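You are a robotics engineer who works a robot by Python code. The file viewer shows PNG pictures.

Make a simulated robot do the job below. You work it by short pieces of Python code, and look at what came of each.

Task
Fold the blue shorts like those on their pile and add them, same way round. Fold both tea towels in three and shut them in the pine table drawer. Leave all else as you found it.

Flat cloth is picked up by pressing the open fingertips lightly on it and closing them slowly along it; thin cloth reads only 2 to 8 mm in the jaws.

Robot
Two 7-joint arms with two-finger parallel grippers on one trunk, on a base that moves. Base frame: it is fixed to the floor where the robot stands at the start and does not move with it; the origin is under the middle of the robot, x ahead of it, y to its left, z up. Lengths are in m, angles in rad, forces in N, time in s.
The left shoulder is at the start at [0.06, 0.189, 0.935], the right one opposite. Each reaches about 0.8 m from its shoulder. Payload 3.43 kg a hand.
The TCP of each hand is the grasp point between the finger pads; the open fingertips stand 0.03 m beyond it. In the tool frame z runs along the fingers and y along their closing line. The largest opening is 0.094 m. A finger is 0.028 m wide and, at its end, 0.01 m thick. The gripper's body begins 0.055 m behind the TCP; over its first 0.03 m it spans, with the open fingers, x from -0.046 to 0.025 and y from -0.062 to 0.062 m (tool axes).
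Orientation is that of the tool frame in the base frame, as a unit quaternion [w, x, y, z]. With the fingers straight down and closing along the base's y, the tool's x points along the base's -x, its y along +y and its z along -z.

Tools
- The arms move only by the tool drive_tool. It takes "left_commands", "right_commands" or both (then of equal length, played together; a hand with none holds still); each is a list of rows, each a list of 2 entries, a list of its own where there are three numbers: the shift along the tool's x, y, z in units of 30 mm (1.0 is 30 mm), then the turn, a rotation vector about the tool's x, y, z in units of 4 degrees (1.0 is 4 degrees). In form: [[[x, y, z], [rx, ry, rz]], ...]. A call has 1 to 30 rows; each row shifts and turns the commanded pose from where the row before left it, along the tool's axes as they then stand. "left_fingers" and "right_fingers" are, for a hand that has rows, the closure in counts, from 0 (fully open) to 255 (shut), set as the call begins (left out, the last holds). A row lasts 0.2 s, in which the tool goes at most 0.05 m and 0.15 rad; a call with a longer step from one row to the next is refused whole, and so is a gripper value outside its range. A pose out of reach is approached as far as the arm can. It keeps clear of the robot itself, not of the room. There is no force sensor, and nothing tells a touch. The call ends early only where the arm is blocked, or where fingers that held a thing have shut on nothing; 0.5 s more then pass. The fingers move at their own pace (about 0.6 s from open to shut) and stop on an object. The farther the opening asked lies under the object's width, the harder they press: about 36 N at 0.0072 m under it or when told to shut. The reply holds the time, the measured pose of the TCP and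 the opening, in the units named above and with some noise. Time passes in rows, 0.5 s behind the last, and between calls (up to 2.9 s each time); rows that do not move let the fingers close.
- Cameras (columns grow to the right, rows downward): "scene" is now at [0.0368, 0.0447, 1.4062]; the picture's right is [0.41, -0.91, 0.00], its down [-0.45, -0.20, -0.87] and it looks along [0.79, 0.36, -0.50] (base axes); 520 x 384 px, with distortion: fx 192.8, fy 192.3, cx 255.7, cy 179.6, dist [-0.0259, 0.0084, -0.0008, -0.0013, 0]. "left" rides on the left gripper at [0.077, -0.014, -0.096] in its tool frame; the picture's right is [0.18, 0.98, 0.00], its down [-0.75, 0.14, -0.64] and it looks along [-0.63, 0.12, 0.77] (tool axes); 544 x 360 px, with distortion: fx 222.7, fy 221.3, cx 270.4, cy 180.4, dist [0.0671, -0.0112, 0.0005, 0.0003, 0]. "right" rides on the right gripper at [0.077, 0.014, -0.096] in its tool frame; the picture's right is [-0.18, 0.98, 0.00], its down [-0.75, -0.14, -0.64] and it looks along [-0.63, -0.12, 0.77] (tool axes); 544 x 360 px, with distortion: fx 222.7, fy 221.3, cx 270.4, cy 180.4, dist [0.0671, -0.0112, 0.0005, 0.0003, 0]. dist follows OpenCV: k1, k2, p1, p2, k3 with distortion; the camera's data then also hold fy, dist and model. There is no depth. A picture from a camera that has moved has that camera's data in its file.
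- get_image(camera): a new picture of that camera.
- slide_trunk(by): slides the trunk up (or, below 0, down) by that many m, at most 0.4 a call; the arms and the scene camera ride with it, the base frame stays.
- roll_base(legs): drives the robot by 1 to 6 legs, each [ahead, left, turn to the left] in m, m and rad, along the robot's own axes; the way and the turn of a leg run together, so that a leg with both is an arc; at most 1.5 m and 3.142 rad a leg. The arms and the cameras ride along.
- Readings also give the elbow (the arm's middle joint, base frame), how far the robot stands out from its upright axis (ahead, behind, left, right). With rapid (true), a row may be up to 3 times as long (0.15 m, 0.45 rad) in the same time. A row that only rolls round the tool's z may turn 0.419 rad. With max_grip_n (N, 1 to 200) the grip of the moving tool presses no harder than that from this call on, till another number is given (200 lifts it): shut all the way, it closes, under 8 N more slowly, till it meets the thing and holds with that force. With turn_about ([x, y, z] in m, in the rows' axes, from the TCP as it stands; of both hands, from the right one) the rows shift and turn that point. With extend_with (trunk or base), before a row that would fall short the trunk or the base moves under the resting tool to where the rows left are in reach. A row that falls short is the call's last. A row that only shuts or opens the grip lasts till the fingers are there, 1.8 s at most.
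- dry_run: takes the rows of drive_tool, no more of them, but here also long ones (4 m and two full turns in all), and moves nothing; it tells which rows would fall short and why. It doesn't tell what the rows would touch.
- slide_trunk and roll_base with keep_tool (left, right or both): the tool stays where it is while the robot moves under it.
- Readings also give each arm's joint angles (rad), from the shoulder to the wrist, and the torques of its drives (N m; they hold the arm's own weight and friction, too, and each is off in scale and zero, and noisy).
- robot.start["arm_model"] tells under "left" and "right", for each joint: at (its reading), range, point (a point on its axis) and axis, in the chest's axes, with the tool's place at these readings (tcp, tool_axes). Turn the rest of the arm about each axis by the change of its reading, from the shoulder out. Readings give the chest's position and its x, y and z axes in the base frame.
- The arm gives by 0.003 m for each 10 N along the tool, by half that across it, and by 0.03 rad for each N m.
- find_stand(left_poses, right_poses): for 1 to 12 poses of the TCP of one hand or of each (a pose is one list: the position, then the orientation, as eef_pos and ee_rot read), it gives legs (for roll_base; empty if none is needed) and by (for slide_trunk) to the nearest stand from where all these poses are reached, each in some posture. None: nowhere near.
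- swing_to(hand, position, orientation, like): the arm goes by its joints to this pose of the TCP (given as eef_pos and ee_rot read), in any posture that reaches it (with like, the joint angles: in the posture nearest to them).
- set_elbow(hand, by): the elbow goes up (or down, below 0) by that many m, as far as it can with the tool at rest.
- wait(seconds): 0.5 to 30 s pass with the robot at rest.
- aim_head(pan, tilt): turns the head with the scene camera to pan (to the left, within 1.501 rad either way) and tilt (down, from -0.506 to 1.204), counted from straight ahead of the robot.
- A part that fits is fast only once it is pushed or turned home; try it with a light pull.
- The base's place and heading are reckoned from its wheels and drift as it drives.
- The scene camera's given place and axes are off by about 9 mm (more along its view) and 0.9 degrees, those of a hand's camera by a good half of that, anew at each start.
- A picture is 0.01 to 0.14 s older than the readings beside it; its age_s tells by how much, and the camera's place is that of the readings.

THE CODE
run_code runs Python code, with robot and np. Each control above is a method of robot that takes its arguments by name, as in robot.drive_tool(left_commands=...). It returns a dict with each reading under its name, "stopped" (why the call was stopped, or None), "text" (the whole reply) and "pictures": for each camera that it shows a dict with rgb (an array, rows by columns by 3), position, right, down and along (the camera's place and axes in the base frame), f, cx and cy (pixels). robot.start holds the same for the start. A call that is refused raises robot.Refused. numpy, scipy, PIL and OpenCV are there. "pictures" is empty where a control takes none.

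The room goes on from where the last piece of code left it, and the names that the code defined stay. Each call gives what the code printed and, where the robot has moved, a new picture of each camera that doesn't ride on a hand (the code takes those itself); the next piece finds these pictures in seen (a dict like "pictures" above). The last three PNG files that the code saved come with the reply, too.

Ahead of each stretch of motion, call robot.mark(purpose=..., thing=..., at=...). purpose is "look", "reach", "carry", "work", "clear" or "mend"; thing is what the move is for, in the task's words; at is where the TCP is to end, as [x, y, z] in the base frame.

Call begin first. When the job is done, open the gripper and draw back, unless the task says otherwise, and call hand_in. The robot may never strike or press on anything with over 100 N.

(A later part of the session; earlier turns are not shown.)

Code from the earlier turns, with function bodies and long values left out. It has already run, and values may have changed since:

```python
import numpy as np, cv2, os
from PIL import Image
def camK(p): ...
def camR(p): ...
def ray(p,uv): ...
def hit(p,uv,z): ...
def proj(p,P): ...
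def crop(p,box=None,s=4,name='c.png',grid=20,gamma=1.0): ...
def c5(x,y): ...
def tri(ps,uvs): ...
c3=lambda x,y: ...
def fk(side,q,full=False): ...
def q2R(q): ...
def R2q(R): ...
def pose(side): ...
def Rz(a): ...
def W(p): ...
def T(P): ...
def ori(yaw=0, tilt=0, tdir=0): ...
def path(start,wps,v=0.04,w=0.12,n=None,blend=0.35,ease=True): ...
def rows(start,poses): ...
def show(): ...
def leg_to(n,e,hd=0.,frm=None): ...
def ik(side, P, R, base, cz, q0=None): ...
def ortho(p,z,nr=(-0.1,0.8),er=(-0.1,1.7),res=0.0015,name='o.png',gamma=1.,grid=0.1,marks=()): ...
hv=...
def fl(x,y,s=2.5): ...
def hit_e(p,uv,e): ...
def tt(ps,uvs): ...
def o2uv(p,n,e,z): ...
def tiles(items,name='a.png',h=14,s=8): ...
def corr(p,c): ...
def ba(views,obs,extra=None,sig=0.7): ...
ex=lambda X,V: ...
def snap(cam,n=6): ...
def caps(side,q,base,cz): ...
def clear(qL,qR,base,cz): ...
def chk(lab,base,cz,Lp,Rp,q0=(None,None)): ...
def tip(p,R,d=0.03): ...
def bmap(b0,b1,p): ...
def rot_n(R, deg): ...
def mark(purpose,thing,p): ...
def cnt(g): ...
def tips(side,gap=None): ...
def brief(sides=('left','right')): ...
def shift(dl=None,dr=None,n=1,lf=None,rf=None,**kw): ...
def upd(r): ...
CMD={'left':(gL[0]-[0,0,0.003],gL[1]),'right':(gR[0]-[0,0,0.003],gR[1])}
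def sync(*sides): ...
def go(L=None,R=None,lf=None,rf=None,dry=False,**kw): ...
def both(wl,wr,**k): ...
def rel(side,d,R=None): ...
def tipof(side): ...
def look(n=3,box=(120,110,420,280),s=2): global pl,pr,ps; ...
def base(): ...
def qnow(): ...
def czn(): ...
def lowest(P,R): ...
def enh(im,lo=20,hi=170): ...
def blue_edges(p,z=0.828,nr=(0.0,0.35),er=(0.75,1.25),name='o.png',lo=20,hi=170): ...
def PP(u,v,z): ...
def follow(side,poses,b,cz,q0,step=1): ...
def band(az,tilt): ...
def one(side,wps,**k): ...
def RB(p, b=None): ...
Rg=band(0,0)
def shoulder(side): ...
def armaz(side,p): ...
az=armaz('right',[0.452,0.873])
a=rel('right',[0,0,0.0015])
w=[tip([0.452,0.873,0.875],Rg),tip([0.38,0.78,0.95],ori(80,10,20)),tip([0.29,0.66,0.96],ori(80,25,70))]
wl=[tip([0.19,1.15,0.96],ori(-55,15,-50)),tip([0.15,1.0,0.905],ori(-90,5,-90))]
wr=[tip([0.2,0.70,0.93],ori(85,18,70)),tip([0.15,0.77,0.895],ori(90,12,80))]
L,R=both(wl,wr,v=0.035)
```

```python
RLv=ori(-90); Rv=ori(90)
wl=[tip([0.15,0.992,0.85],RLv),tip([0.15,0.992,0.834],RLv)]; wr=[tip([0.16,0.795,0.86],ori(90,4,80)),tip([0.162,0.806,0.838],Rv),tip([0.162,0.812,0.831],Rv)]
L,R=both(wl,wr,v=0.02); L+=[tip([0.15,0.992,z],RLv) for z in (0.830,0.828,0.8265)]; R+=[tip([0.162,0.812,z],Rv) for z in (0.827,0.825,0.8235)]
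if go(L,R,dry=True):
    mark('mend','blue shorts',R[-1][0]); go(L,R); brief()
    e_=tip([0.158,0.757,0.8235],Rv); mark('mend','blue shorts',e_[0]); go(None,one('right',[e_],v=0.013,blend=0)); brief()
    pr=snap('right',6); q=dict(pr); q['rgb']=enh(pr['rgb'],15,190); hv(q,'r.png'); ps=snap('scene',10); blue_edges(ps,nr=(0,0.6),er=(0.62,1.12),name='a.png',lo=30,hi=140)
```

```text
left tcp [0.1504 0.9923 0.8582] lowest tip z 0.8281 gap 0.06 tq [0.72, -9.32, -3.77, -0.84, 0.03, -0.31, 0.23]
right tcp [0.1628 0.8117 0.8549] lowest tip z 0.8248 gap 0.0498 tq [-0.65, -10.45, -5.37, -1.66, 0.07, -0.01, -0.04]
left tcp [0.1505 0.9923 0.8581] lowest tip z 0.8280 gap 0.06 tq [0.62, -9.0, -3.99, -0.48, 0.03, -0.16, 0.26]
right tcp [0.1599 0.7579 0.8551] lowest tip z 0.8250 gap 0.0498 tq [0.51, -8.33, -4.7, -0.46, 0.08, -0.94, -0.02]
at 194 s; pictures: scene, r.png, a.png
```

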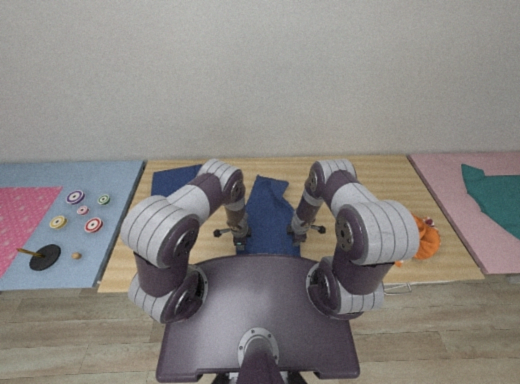

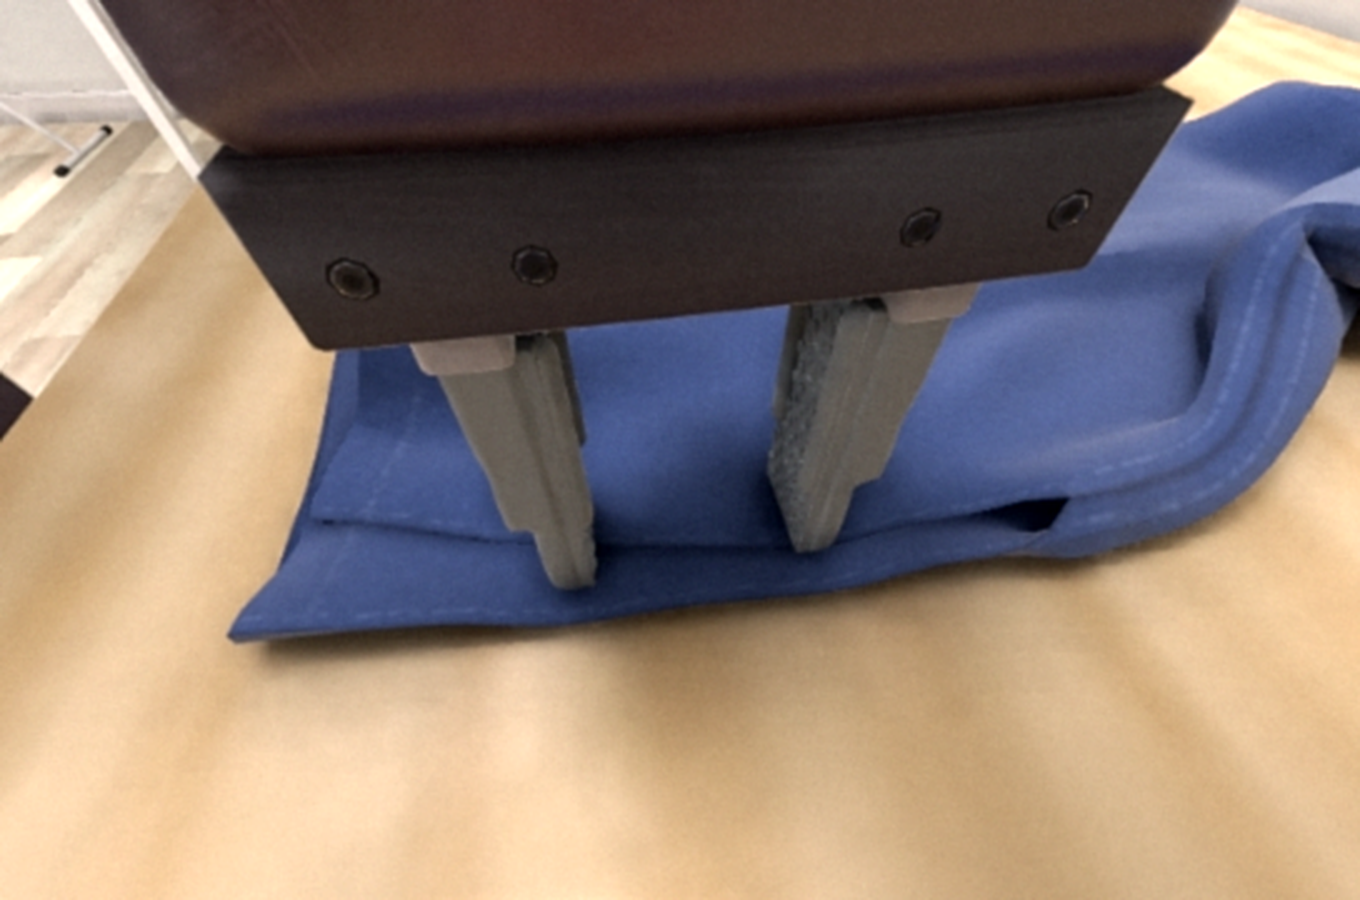

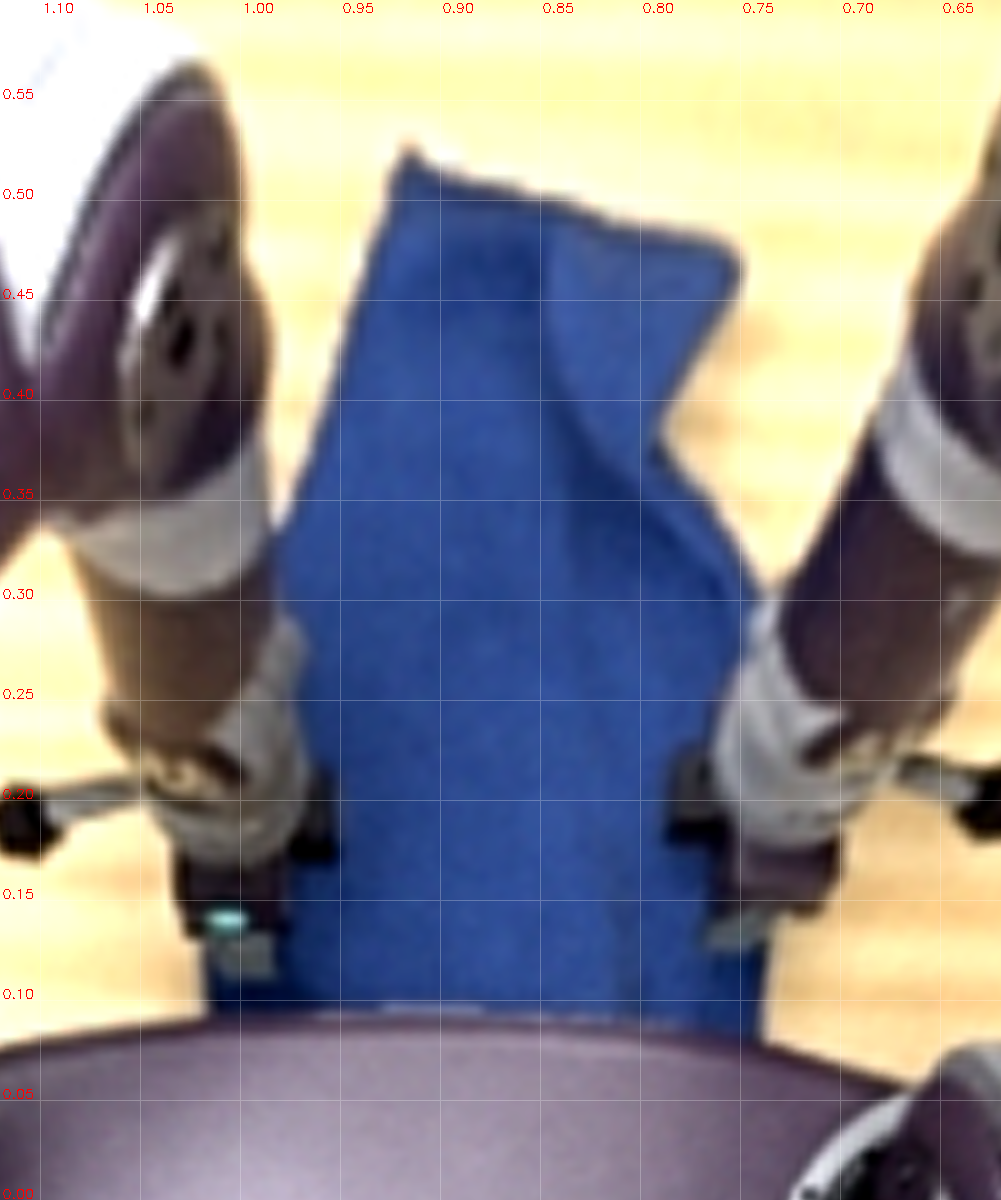

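```python
w=[tip([0.155,0.76,0.842],Rv),tip([0.122,0.793,0.842],Rv),tip([0.120,0.797,0.831],Rv)]
R=one('right',w,v=0.02)+[tip([0.120,0.797,z],Rv) for z in (0.826,0.8235)]
e_=tip([0.116,0.763,0.8235],Rv); R+=path(R[-1],[e_],v=0.013,blend=0)
mark('mend','blue shorts',e_[0]); go(None,R); brief()
pr=snap('right',6); q=dict(pr); q['rgb']=enh(pr['rgb'],15,190); hv(q,'b.png',2)
wl=[tip([0.152,0.992,0.87],RLv),tip([0.28,1.0,0.93],ori(-50,10,-10)),tip([0.43,0.95,0.92],ori(-10,18,-10))]
wr=[tip([0.118,0.763,0.87],Rv),tip([0.26,0.72,0.93],ori(50,10,0)),tip([0.40,0.745,0.92],ori(0,18,0))]
L,R=both(wl,wr,v=0.04,w=0.14)
if go(L,R,dry=True):
    mark('reach','blue shorts',wr[-1][0]); go(L,R,lf=cnt(0.065),rf=cnt(0.065)); show()
    ps=snap('scene',10); pl=snap('left',4); pr=snap('right',5); blue_edges(ps,nr=(0,0.6),er=(0.62,1.12),name='a.png',lo=30,hi=140)
    Image.fromarray(np.vstack([enh(pl['rgb'],5,190)[::-1,::-1],enh(pr['rgb'],15,190)[::-1,::-1]])).resize((1088,1440),Image.LANCZOS).save('h.png')
```

```text
left tcp [0.1505 0.9918 0.858 ] lowest tip z 0.8279 gap 0.06 tq [1.22, -8.89, -3.91, -0.57, 0.0, 0.04, 0.26]
right tcp [0.117  0.7635 0.8546] lowest tip z 0.8244 gap 0.0498 tq [0.08, -7.89, -3.78, 0.68, 0.22, 0.32, -0.07]
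left T [0.4216 0.9514 0.949 ] z [ 0.3  -0.05 -0.95] y [0.18 0.98 0.  ] gap 0.0648 q [-0.34, 1.227, -0.22, 1.627, -0.258, 0.204, 0.407] tq [0.9, -17.22, -7.75, -3.74, 0.07, -0.43, 0.25]
right T [0.3921 0.7449 0.9488] z [ 0.31  0.   -0.95] y [-0.01  1.    0.  ] gap 0.0648 q [-0.012, 0.991, 0.061, 1.765, -0.243, 0.01, 0.25] tq [-0.37, -16.59, -8.67, -2.91, 0.1, -0.35, -0.12]
t 201.8 base T [-0.1417  0.9252] hd -0.002 chest z 1.2549 out [0.59, 0.26, 0.27, 0.27]
at 202 s; pictures: scene, b.png, a.png, h.png
```

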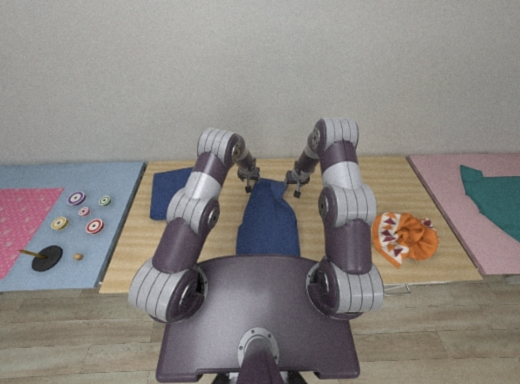

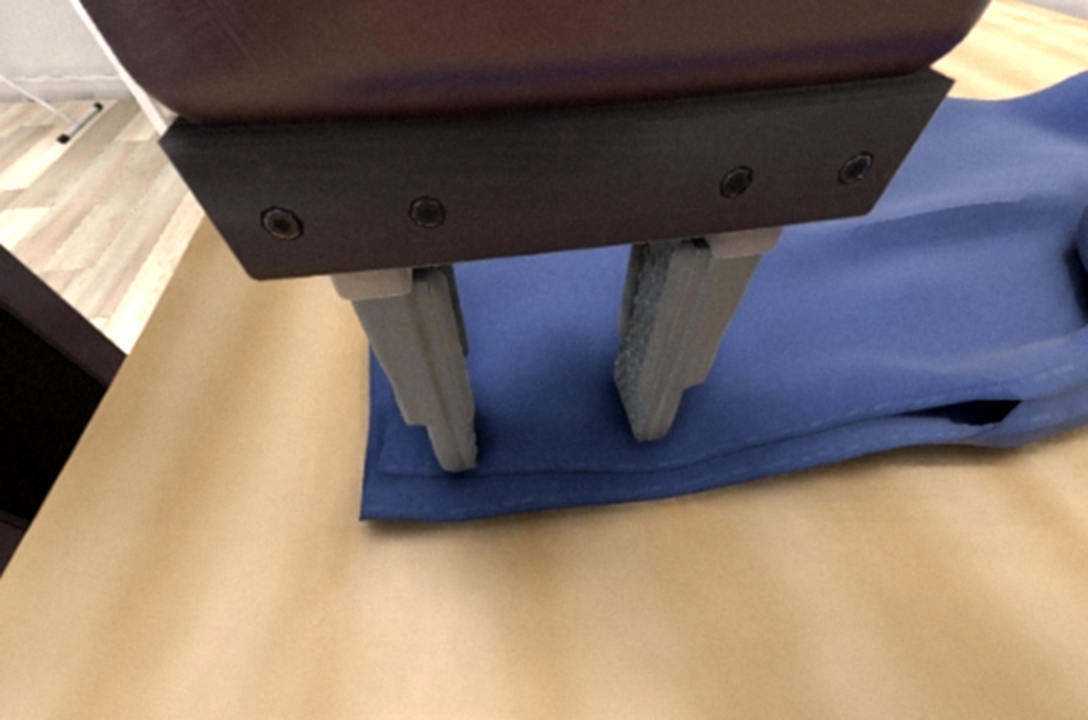

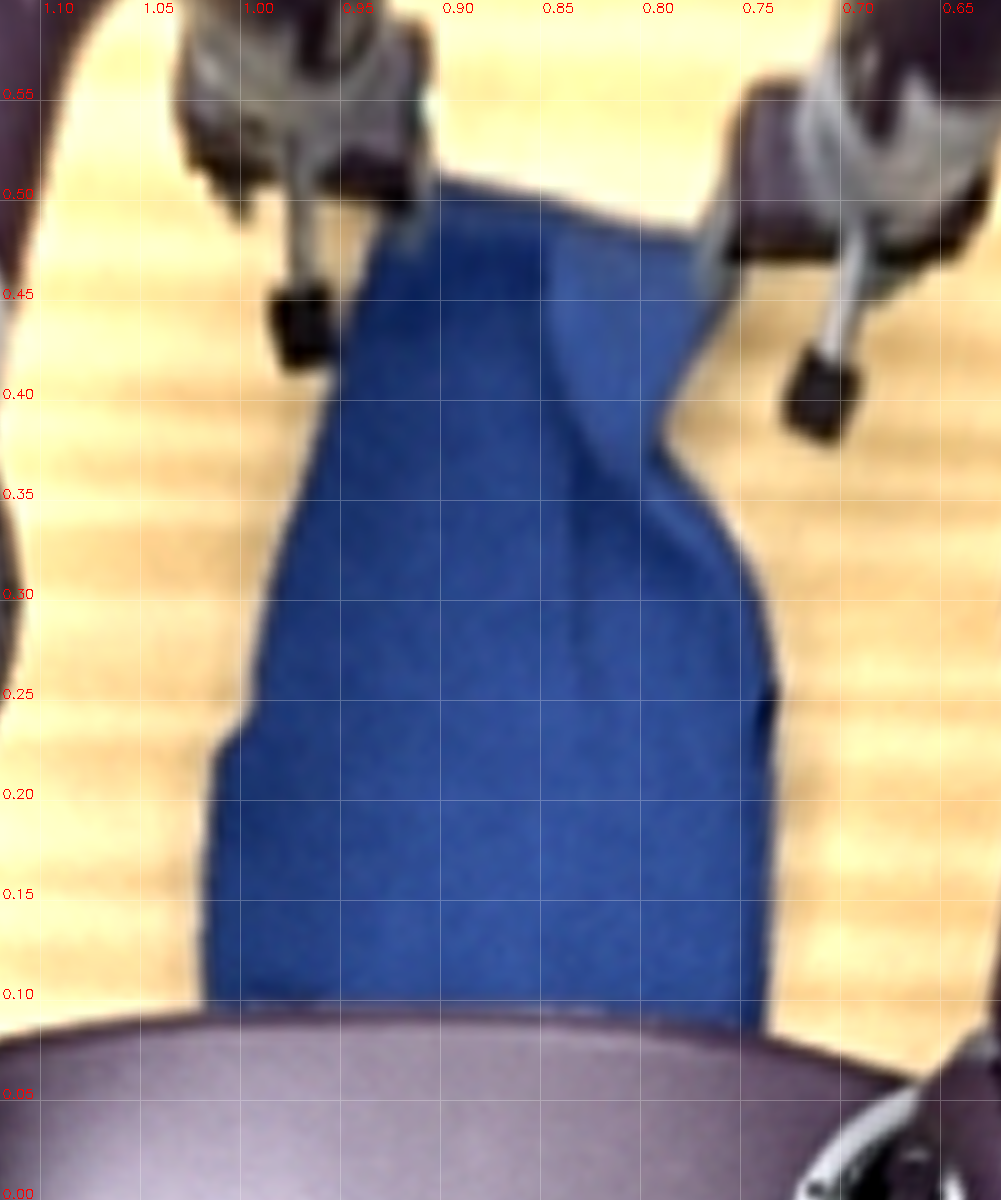

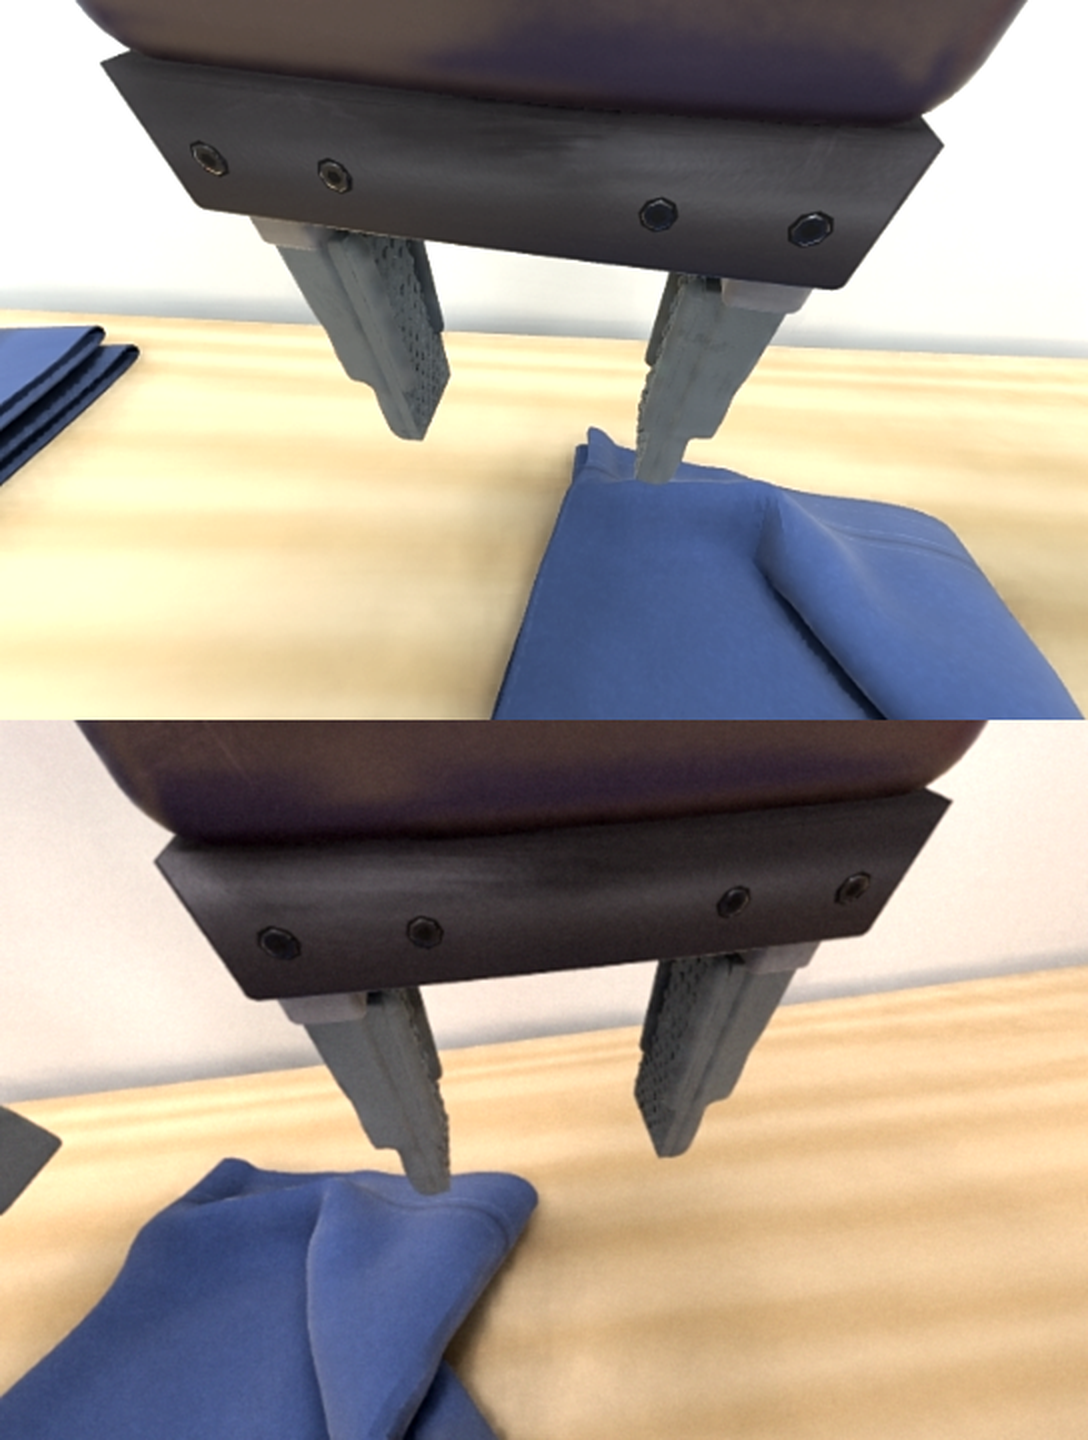

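```python
print('L top corner',tt([pl,pr],[fl(592,428,2),fl(225,438,2)]))
print('ridge apex',tt([pl,pr],[fl(775,490,2),fl(330,462,2)]))
print('R corner',tt([pl,pr],[fl(945,523,2),fl(533,465,2)]))
print(T(hit(pl,[fl(578,446,2),fl(575,480,2),fl(730,470,2)],0.826)))
blue_edges(pl,0.84,(0.3,0.6),(0.68,1.03),'a.png',5,190); blue_edges(pr,0.84,(0.3,0.6),(0.68,1.03),'b.png',15,190)
im=enh(pl['rgb'][::-1,::-1][190:360,250:544],5,170); Image.fromarray(cv2.resize(im,None,fx=4.5,fy=4.5,interpolation=cv2.INTER_CUBIC)).save('c.png')
```

```text
L top corner (array([0.5169, 0.9151, 0.8469]), array([1.55, 1.56]))
ridge apex (array([0.4607, 0.8405, 0.8649]), array([0.79, 0.73]))
R corner (array([0.4703, 0.7439, 0.835 ]), array([3.5 , 2.96]))
[[0.5267 0.9203 0.826 ]
 [0.4987 0.9239 0.826 ]
 [0.5123 0.8312 0.826 ]]
at 202 s; pictures: a.png, b.png, c.png
```

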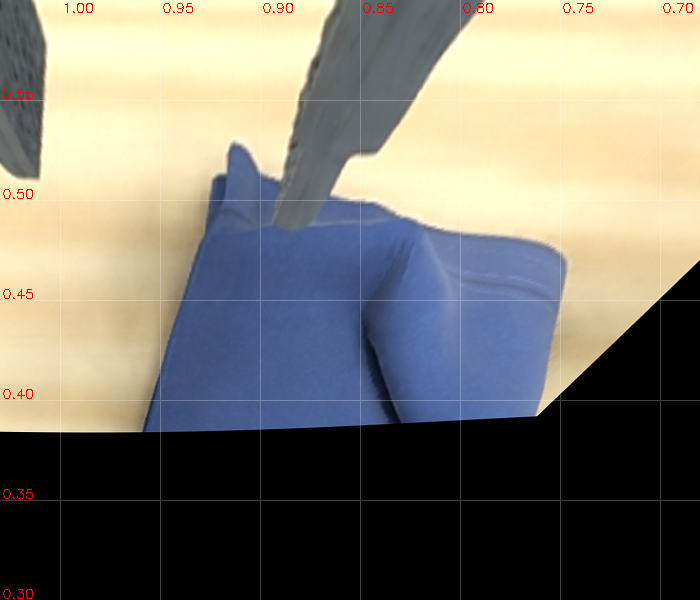

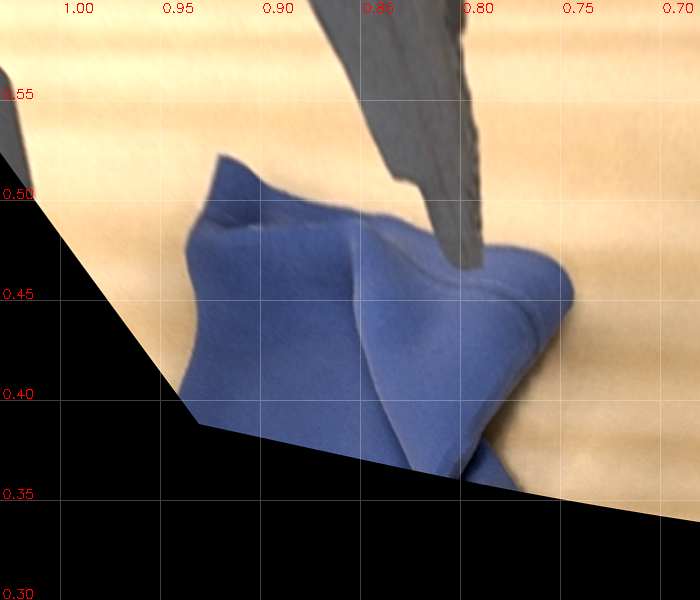

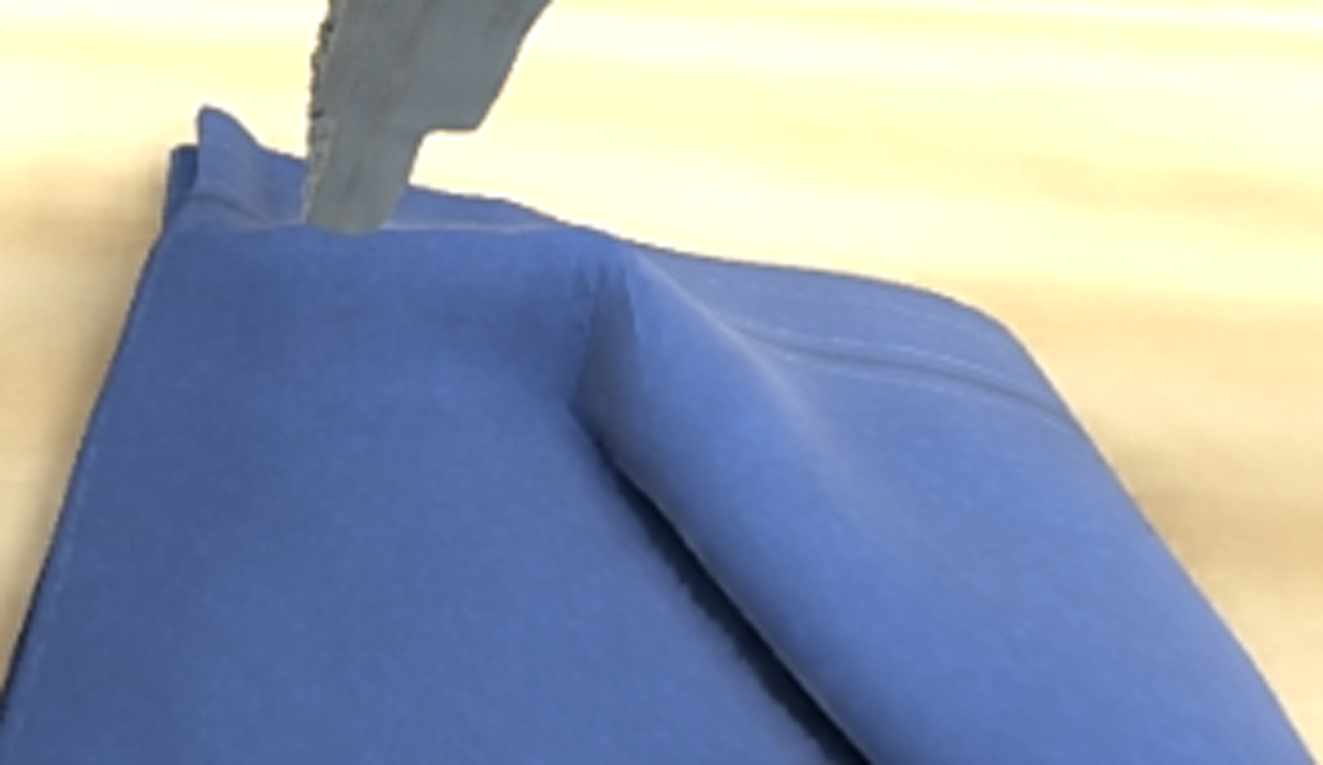

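```python
mark('mend','blue shorts',W([0.455,0.77,0.855]))
upd(robot.roll_base(legs=[leg_to(-0.08,0.86,0)],keep_tool='both')); upd(robot.slide_trunk(by=-0.06,keep_tool='both')); sync(); show()
RLq=ori(-45); RRq=ori(72)
wl=[tip([0.33,0.925,0.89],ori(-35,5,-10)),tip([0.30,0.915,0.85],RLq),tip([0.30,0.915,0.835],RLq)]
wr=[tip([0.44,0.765,0.90],ori(45,8,0)),tip([0.455,0.772,0.875],RRq),tip([0.455,0.772,0.836],RRq)]
L,R=both(wl,wr,v=0.025,w=0.16); L+=[tip([0.30,0.915,z],RLq) for z in (0.831,0.828,0.826)]; R+=[tip([0.455,0.772,z],RRq) for z in (0.831,0.827,0.824)]
chk('x',base(),czn(),L[-1],R[-1],qnow())
if go(L,R,dry=True):
    go(L,R,lf=cnt(0.07),rf=cnt(0.012)); brief(); look(box=(170,130,370,270))
```

```text
>> right hand out of reach, approached as far as the arm can: row 1
left T [0.4216 0.9513 0.9495] z [ 0.3  -0.05 -0.95] y [0.18 0.98 0.  ] gap 0.0648 q [-0.239, 0.716, 0.531, 1.56, -0.737, 0.03, 0.791] tq [0.81, -14.24, -7.33, -2.88, 0.04, -0.46, 0.23]
right T [0.3923 0.7446 0.9494] z [ 0.3   0.   -0.95] y [-0.  1.  0.] gap 0.0648 q [-0.195, 0.326, 1.173, 1.229, -0.506, 0.122, 0.691] tq [0.15, -13.1, -9.25, -3.72, 0.05, -0.33, -0.06]
t 207.6 base T [-0.0763  0.8621] hd 0.002 chest z 1.2518 out [0.53, 0.26, 0.27, 0.27]
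x L err 0.000 0.00 [-0.4   0.89  0.63  1.52  0.01  0.1  -0.4 ] R err 0.000 0.00 [-0.21  1.13  0.66  0.71 -0.    0.65 -1.05] clear (0.073, 0.165)
left off aim by [ 0.0014 -0.0004  0.0027]
right off aim by [0.0003 0.0005 0.0036]
left tcp [0.3014 0.9146 0.8587] lowest tip z 0.8283 gap 0.07 tq [0.61, -11.72, -3.37, 0.11, 0.03, -0.26, 0.26]
right tcp [0.4553 0.7725 0.8576] lowest tip z 0.8276 gap 0.012 tq [0.18, -14.72, -7.35, -3.23, 0.09, -0.43, -0.09]
at 211 s; pictures: scene, h.png, a.png
```

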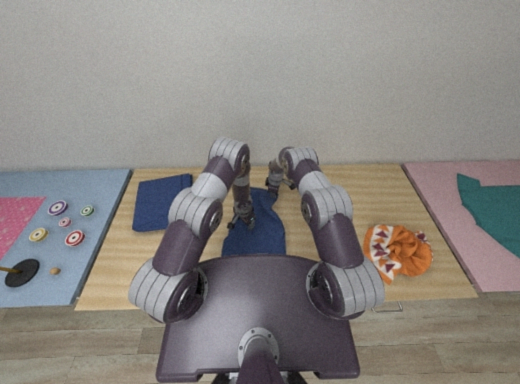

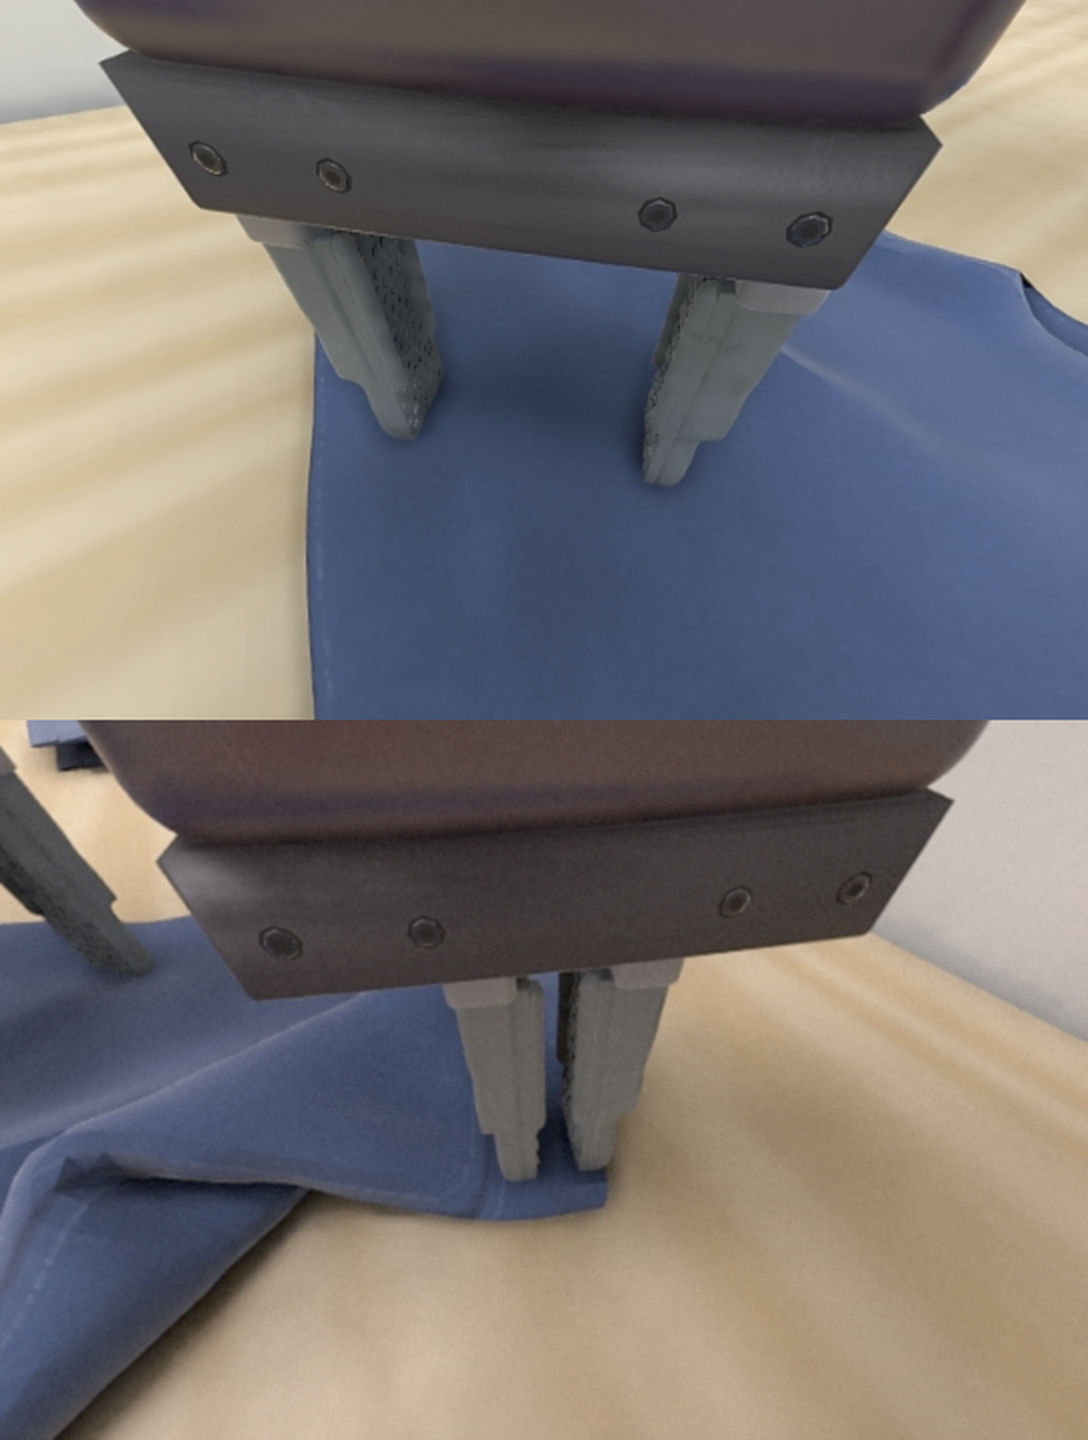

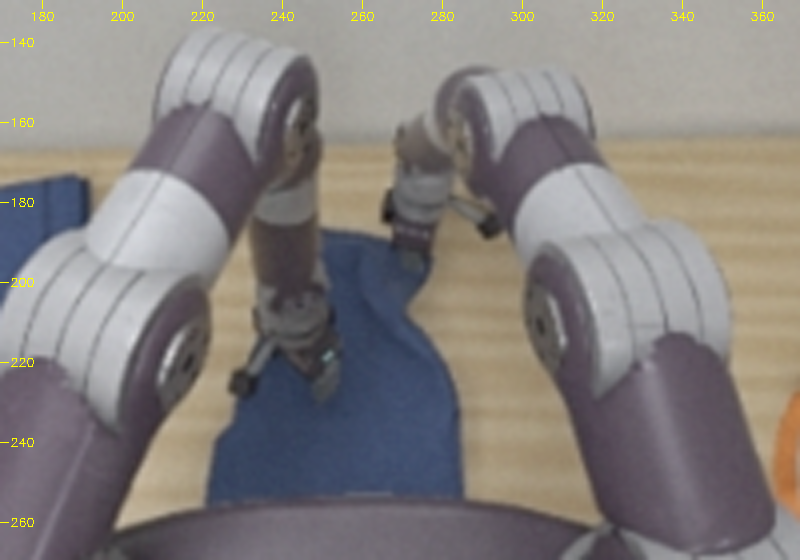

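```python
e_=tip([0.518,0.755,0.8245],ori(88))
R=one('right',[e_],v=0.012,w=0.06,blend=0)
if go(None,R,dry=True):
    mark('mend','blue shorts',e_[0]); go(None,R); brief(); look(box=(170,130,370,270))
```

```text
right off aim by [-0.0011  0.001   0.0035]
left tcp [0.3013 0.9147 0.8588] lowest tip z 0.8284 gap 0.07 tq [0.57, -11.16, -3.34, -0.15, 0.09, 0.03, 0.26]
right tcp [0.5169 0.756  0.858 ] lowest tip z 0.8280 gap 0.0124 tq [1.12, -17.7, -8.67, -4.1, -0.32, -0.93, -0.1]
at 213 s; pictures: scene, h.png, a.png
```

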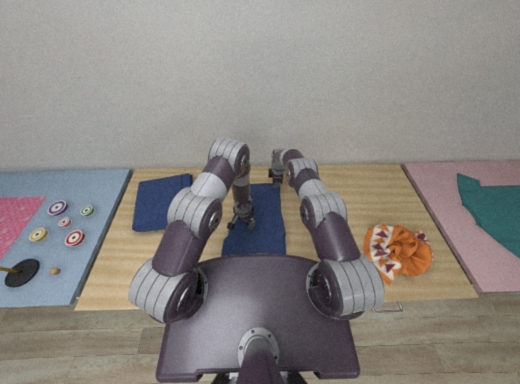

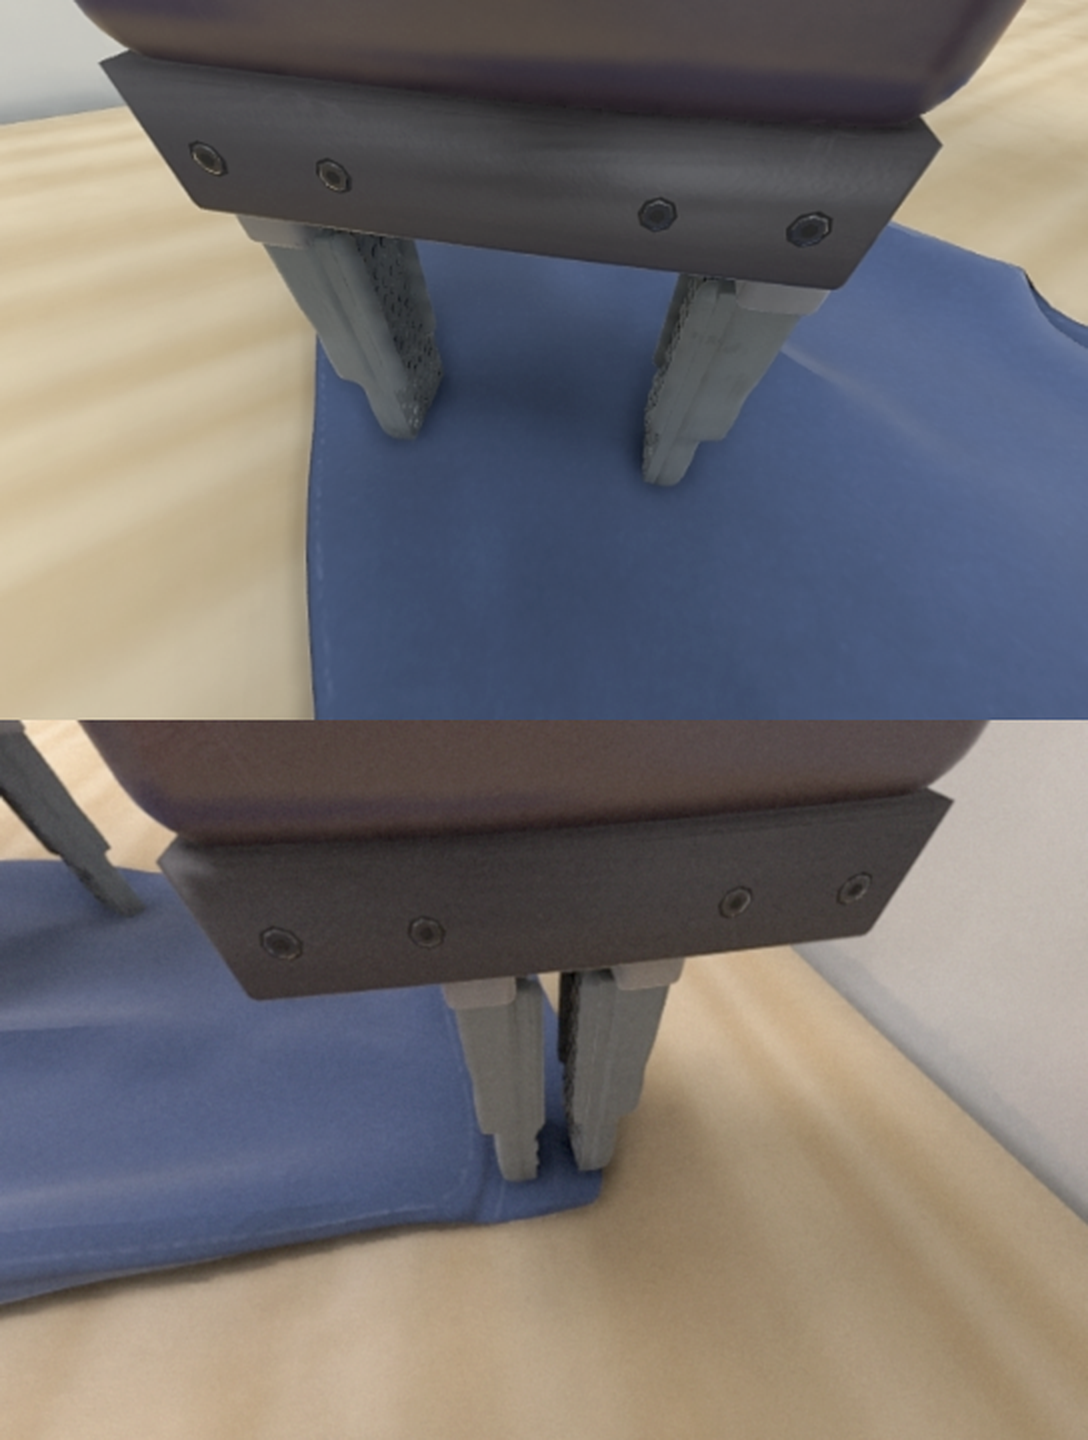

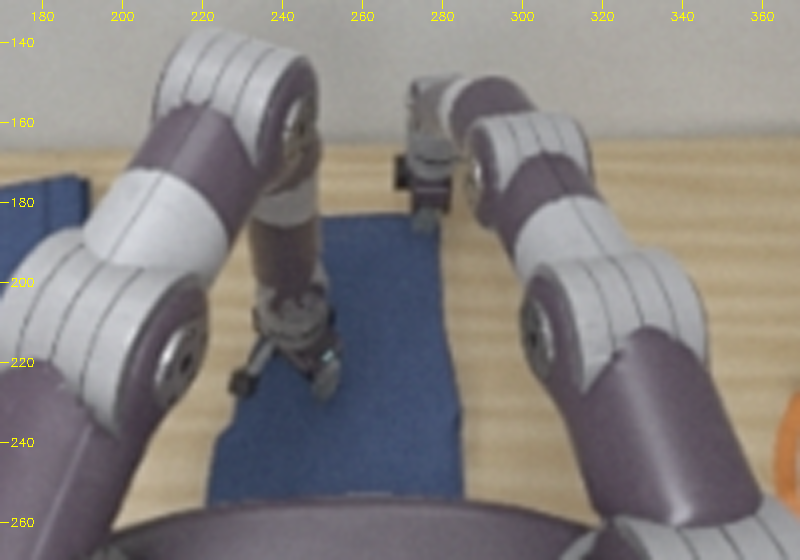

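```python
RLv=ori(-90); Rv=ori(90)
wl=[tip([0.305,0.915,0.865],RLq),tip([0.42,0.92,0.89],ori(-75)),tip([0.49,0.915,0.88],RLv)]
wr=[tip([0.516,0.755,0.85],ori(88)),tip([0.498,0.753,0.875],Rv)]
L=one('left',wl,v=0.035,w=0.14); R=path(CMD['right'],wr,n=5)
if go(L,R,dry=True):
    mark('reach','blue shorts',wl[-1][0]); go(L,R); go([CMD['left']],[CMD['right']],lf=cnt(0.06),rf=cnt(0.06)); show()
    ps=snap('scene',10); pl=snap('left',4); pr=snap('right',5)
    blue_edges(pl,0.832,(0.35,0.6),(0.68,1.03),'a.png',5,190); blue_edges(pr,0.832,(0.35,0.6),(0.68,1.03),'b.png',15,190); blue_edges(ps,nr=(0.1,0.6),er=(0.62,1.12),name='c.png',lo=30,hi=140)
```

```text
left T [0.4894 0.9145 0.9109] z [ 0.  0. -1.] y [1. 0. 0.] gap 0.06 q [-0.271, 1.485, -0.321, 1.25, -0.005, 0.721, -1.299] tq [0.89, -18.68, -8.34, -3.64, 0.0, -0.3, 0.27]
right T [0.4975 0.7529 0.9055] z [ 0.  0. -1.] y [-1.  0. -0.] gap 0.0598 q [-0.147, 1.241, 0.195, 0.976, 0.005, 0.726, -1.421] tq [-0.04, -19.38, -9.86, -4.64, 0.02, -0.06, -0.08]
t 217.0 base T [-0.0763  0.8621] hd 0.002 chest z 1.2524 out [0.62, 0.26, 0.27, 0.26]
at 217 s; pictures: scene, a.png, b.png, c.png
```

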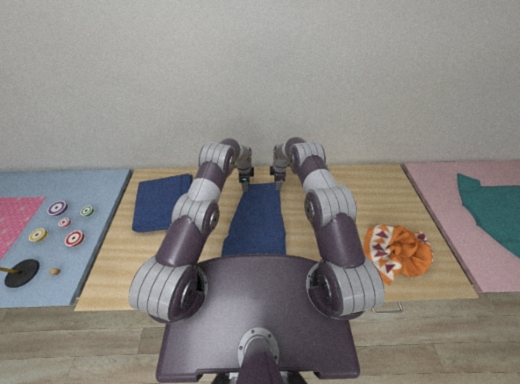

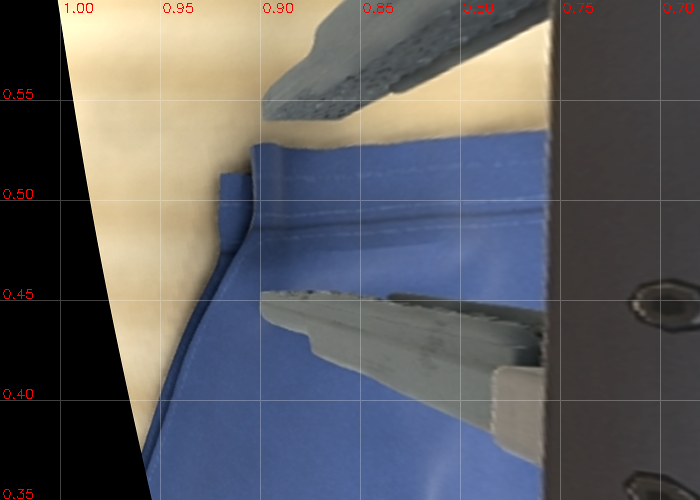

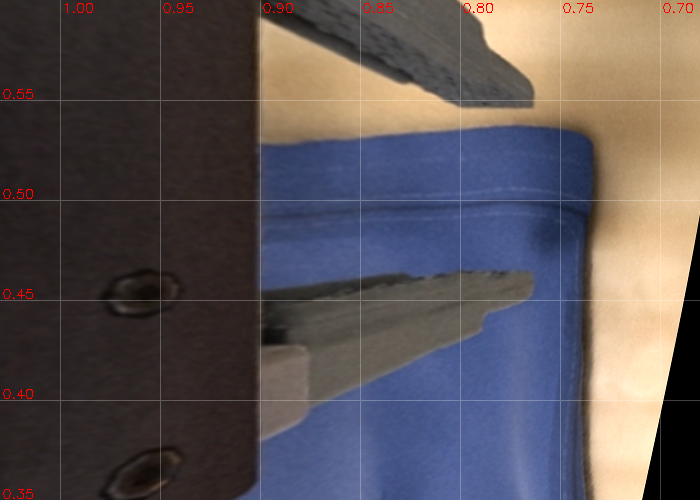

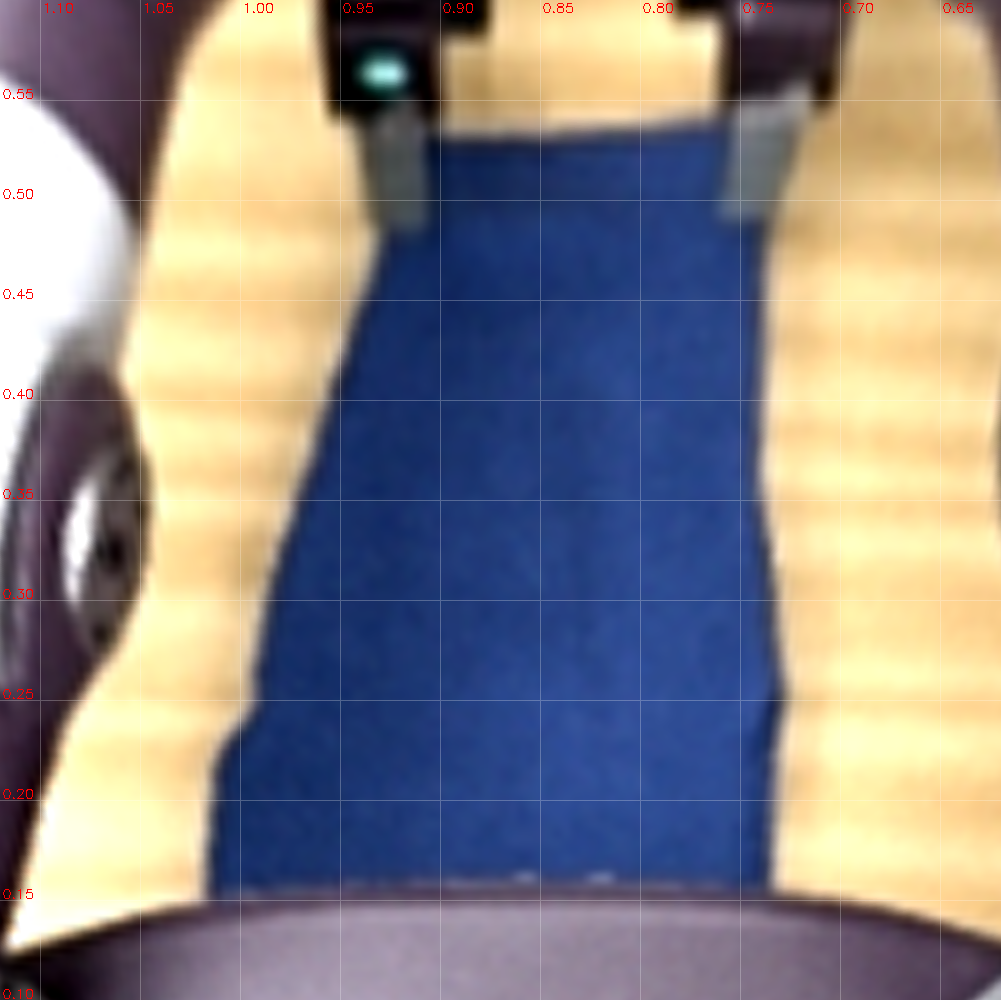

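```python
RLg=ori(-87); RRg=ori(93)
gl=[0.472,0.896]; gr=[0.490,0.757]
L,R=both([tip(gl+[0.86],RLg),tip(gl+[0.836],RLg)],[tip(gr+[0.86],RRg),tip(gr+[0.834],RRg)],v=0.02)
L+=[tip(gl+[z],RLg) for z in (0.832,0.829,0.8265,0.824,0.8225)]; R+=[tip(gr+[z],RRg) for z in (0.830,0.827,0.8245,0.822,0.8205)]
if go(L,R,dry=True):
    mark('reach','blue shorts',L[-1][0]); ok=go(L,R); brief()
    if ok:
        mark('work','blue shorts',L[-1][0]); go([CMD['left']]*4,[CMD['right']]*4,lf=255,rf=255,max_grip_n=7.8); brief()
        go([CMD['left']]*3,[CMD['right']]*3,lf=255,rf=255,max_grip_n=32); brief(); look(box=(170,130,370,270))
```

```text
left off aim by [ 0.0001 -0.0002  0.0081]
right off aim by [-0.0001 -0.      0.0056]
left tcp [0.4721 0.8958 0.8606] lowest tip z 0.8302 gap 0.0598 tq [-0.44, -10.53, -3.75, -1.72, 0.24, -0.54, 0.25]
right tcp [0.4899 0.757  0.8561] lowest tip z 0.8259 gap 0.0596 tq [-0.07, -14.02, -6.65, -2.88, 0.11, -0.34, -0.1]
left off aim by [ 0.0021 -0.0009  0.0085]
right off aim by [0.0006 0.0004 0.006 ]
left tcp [0.4741 0.8951 0.861 ] lowest tip z 0.8308 gap 0.0284 tq [1.52, -8.99, -1.56, -0.23, -0.14, 0.31, 0.28]
right tcp [0.4906 0.7574 0.8565] lowest tip z 0.8264 gap 0.0284 tq [1.06, -13.38, -5.94, -2.71, -0.26, -0.6, -0.09]
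left off aim by [-0.0001 -0.0006  0.0088]
right off aim by [0.0005 0.0015 0.0072]
left tcp [0.4719 0.8954 0.8613] lowest tip z 0.8312 gap 0.0084 tq [2.88, -10.6, -2.88, -1.21, -0.44, -0.61, 0.33]
right tcp [0.4905 0.7585 0.8577] lowest tip z 0.8277 gap 0.015 tq [1.09, -12.07, -4.54, -1.44, -0.3, -0.29, -0.13]
at 224 s; pictures: scene, h.png, a.png
```

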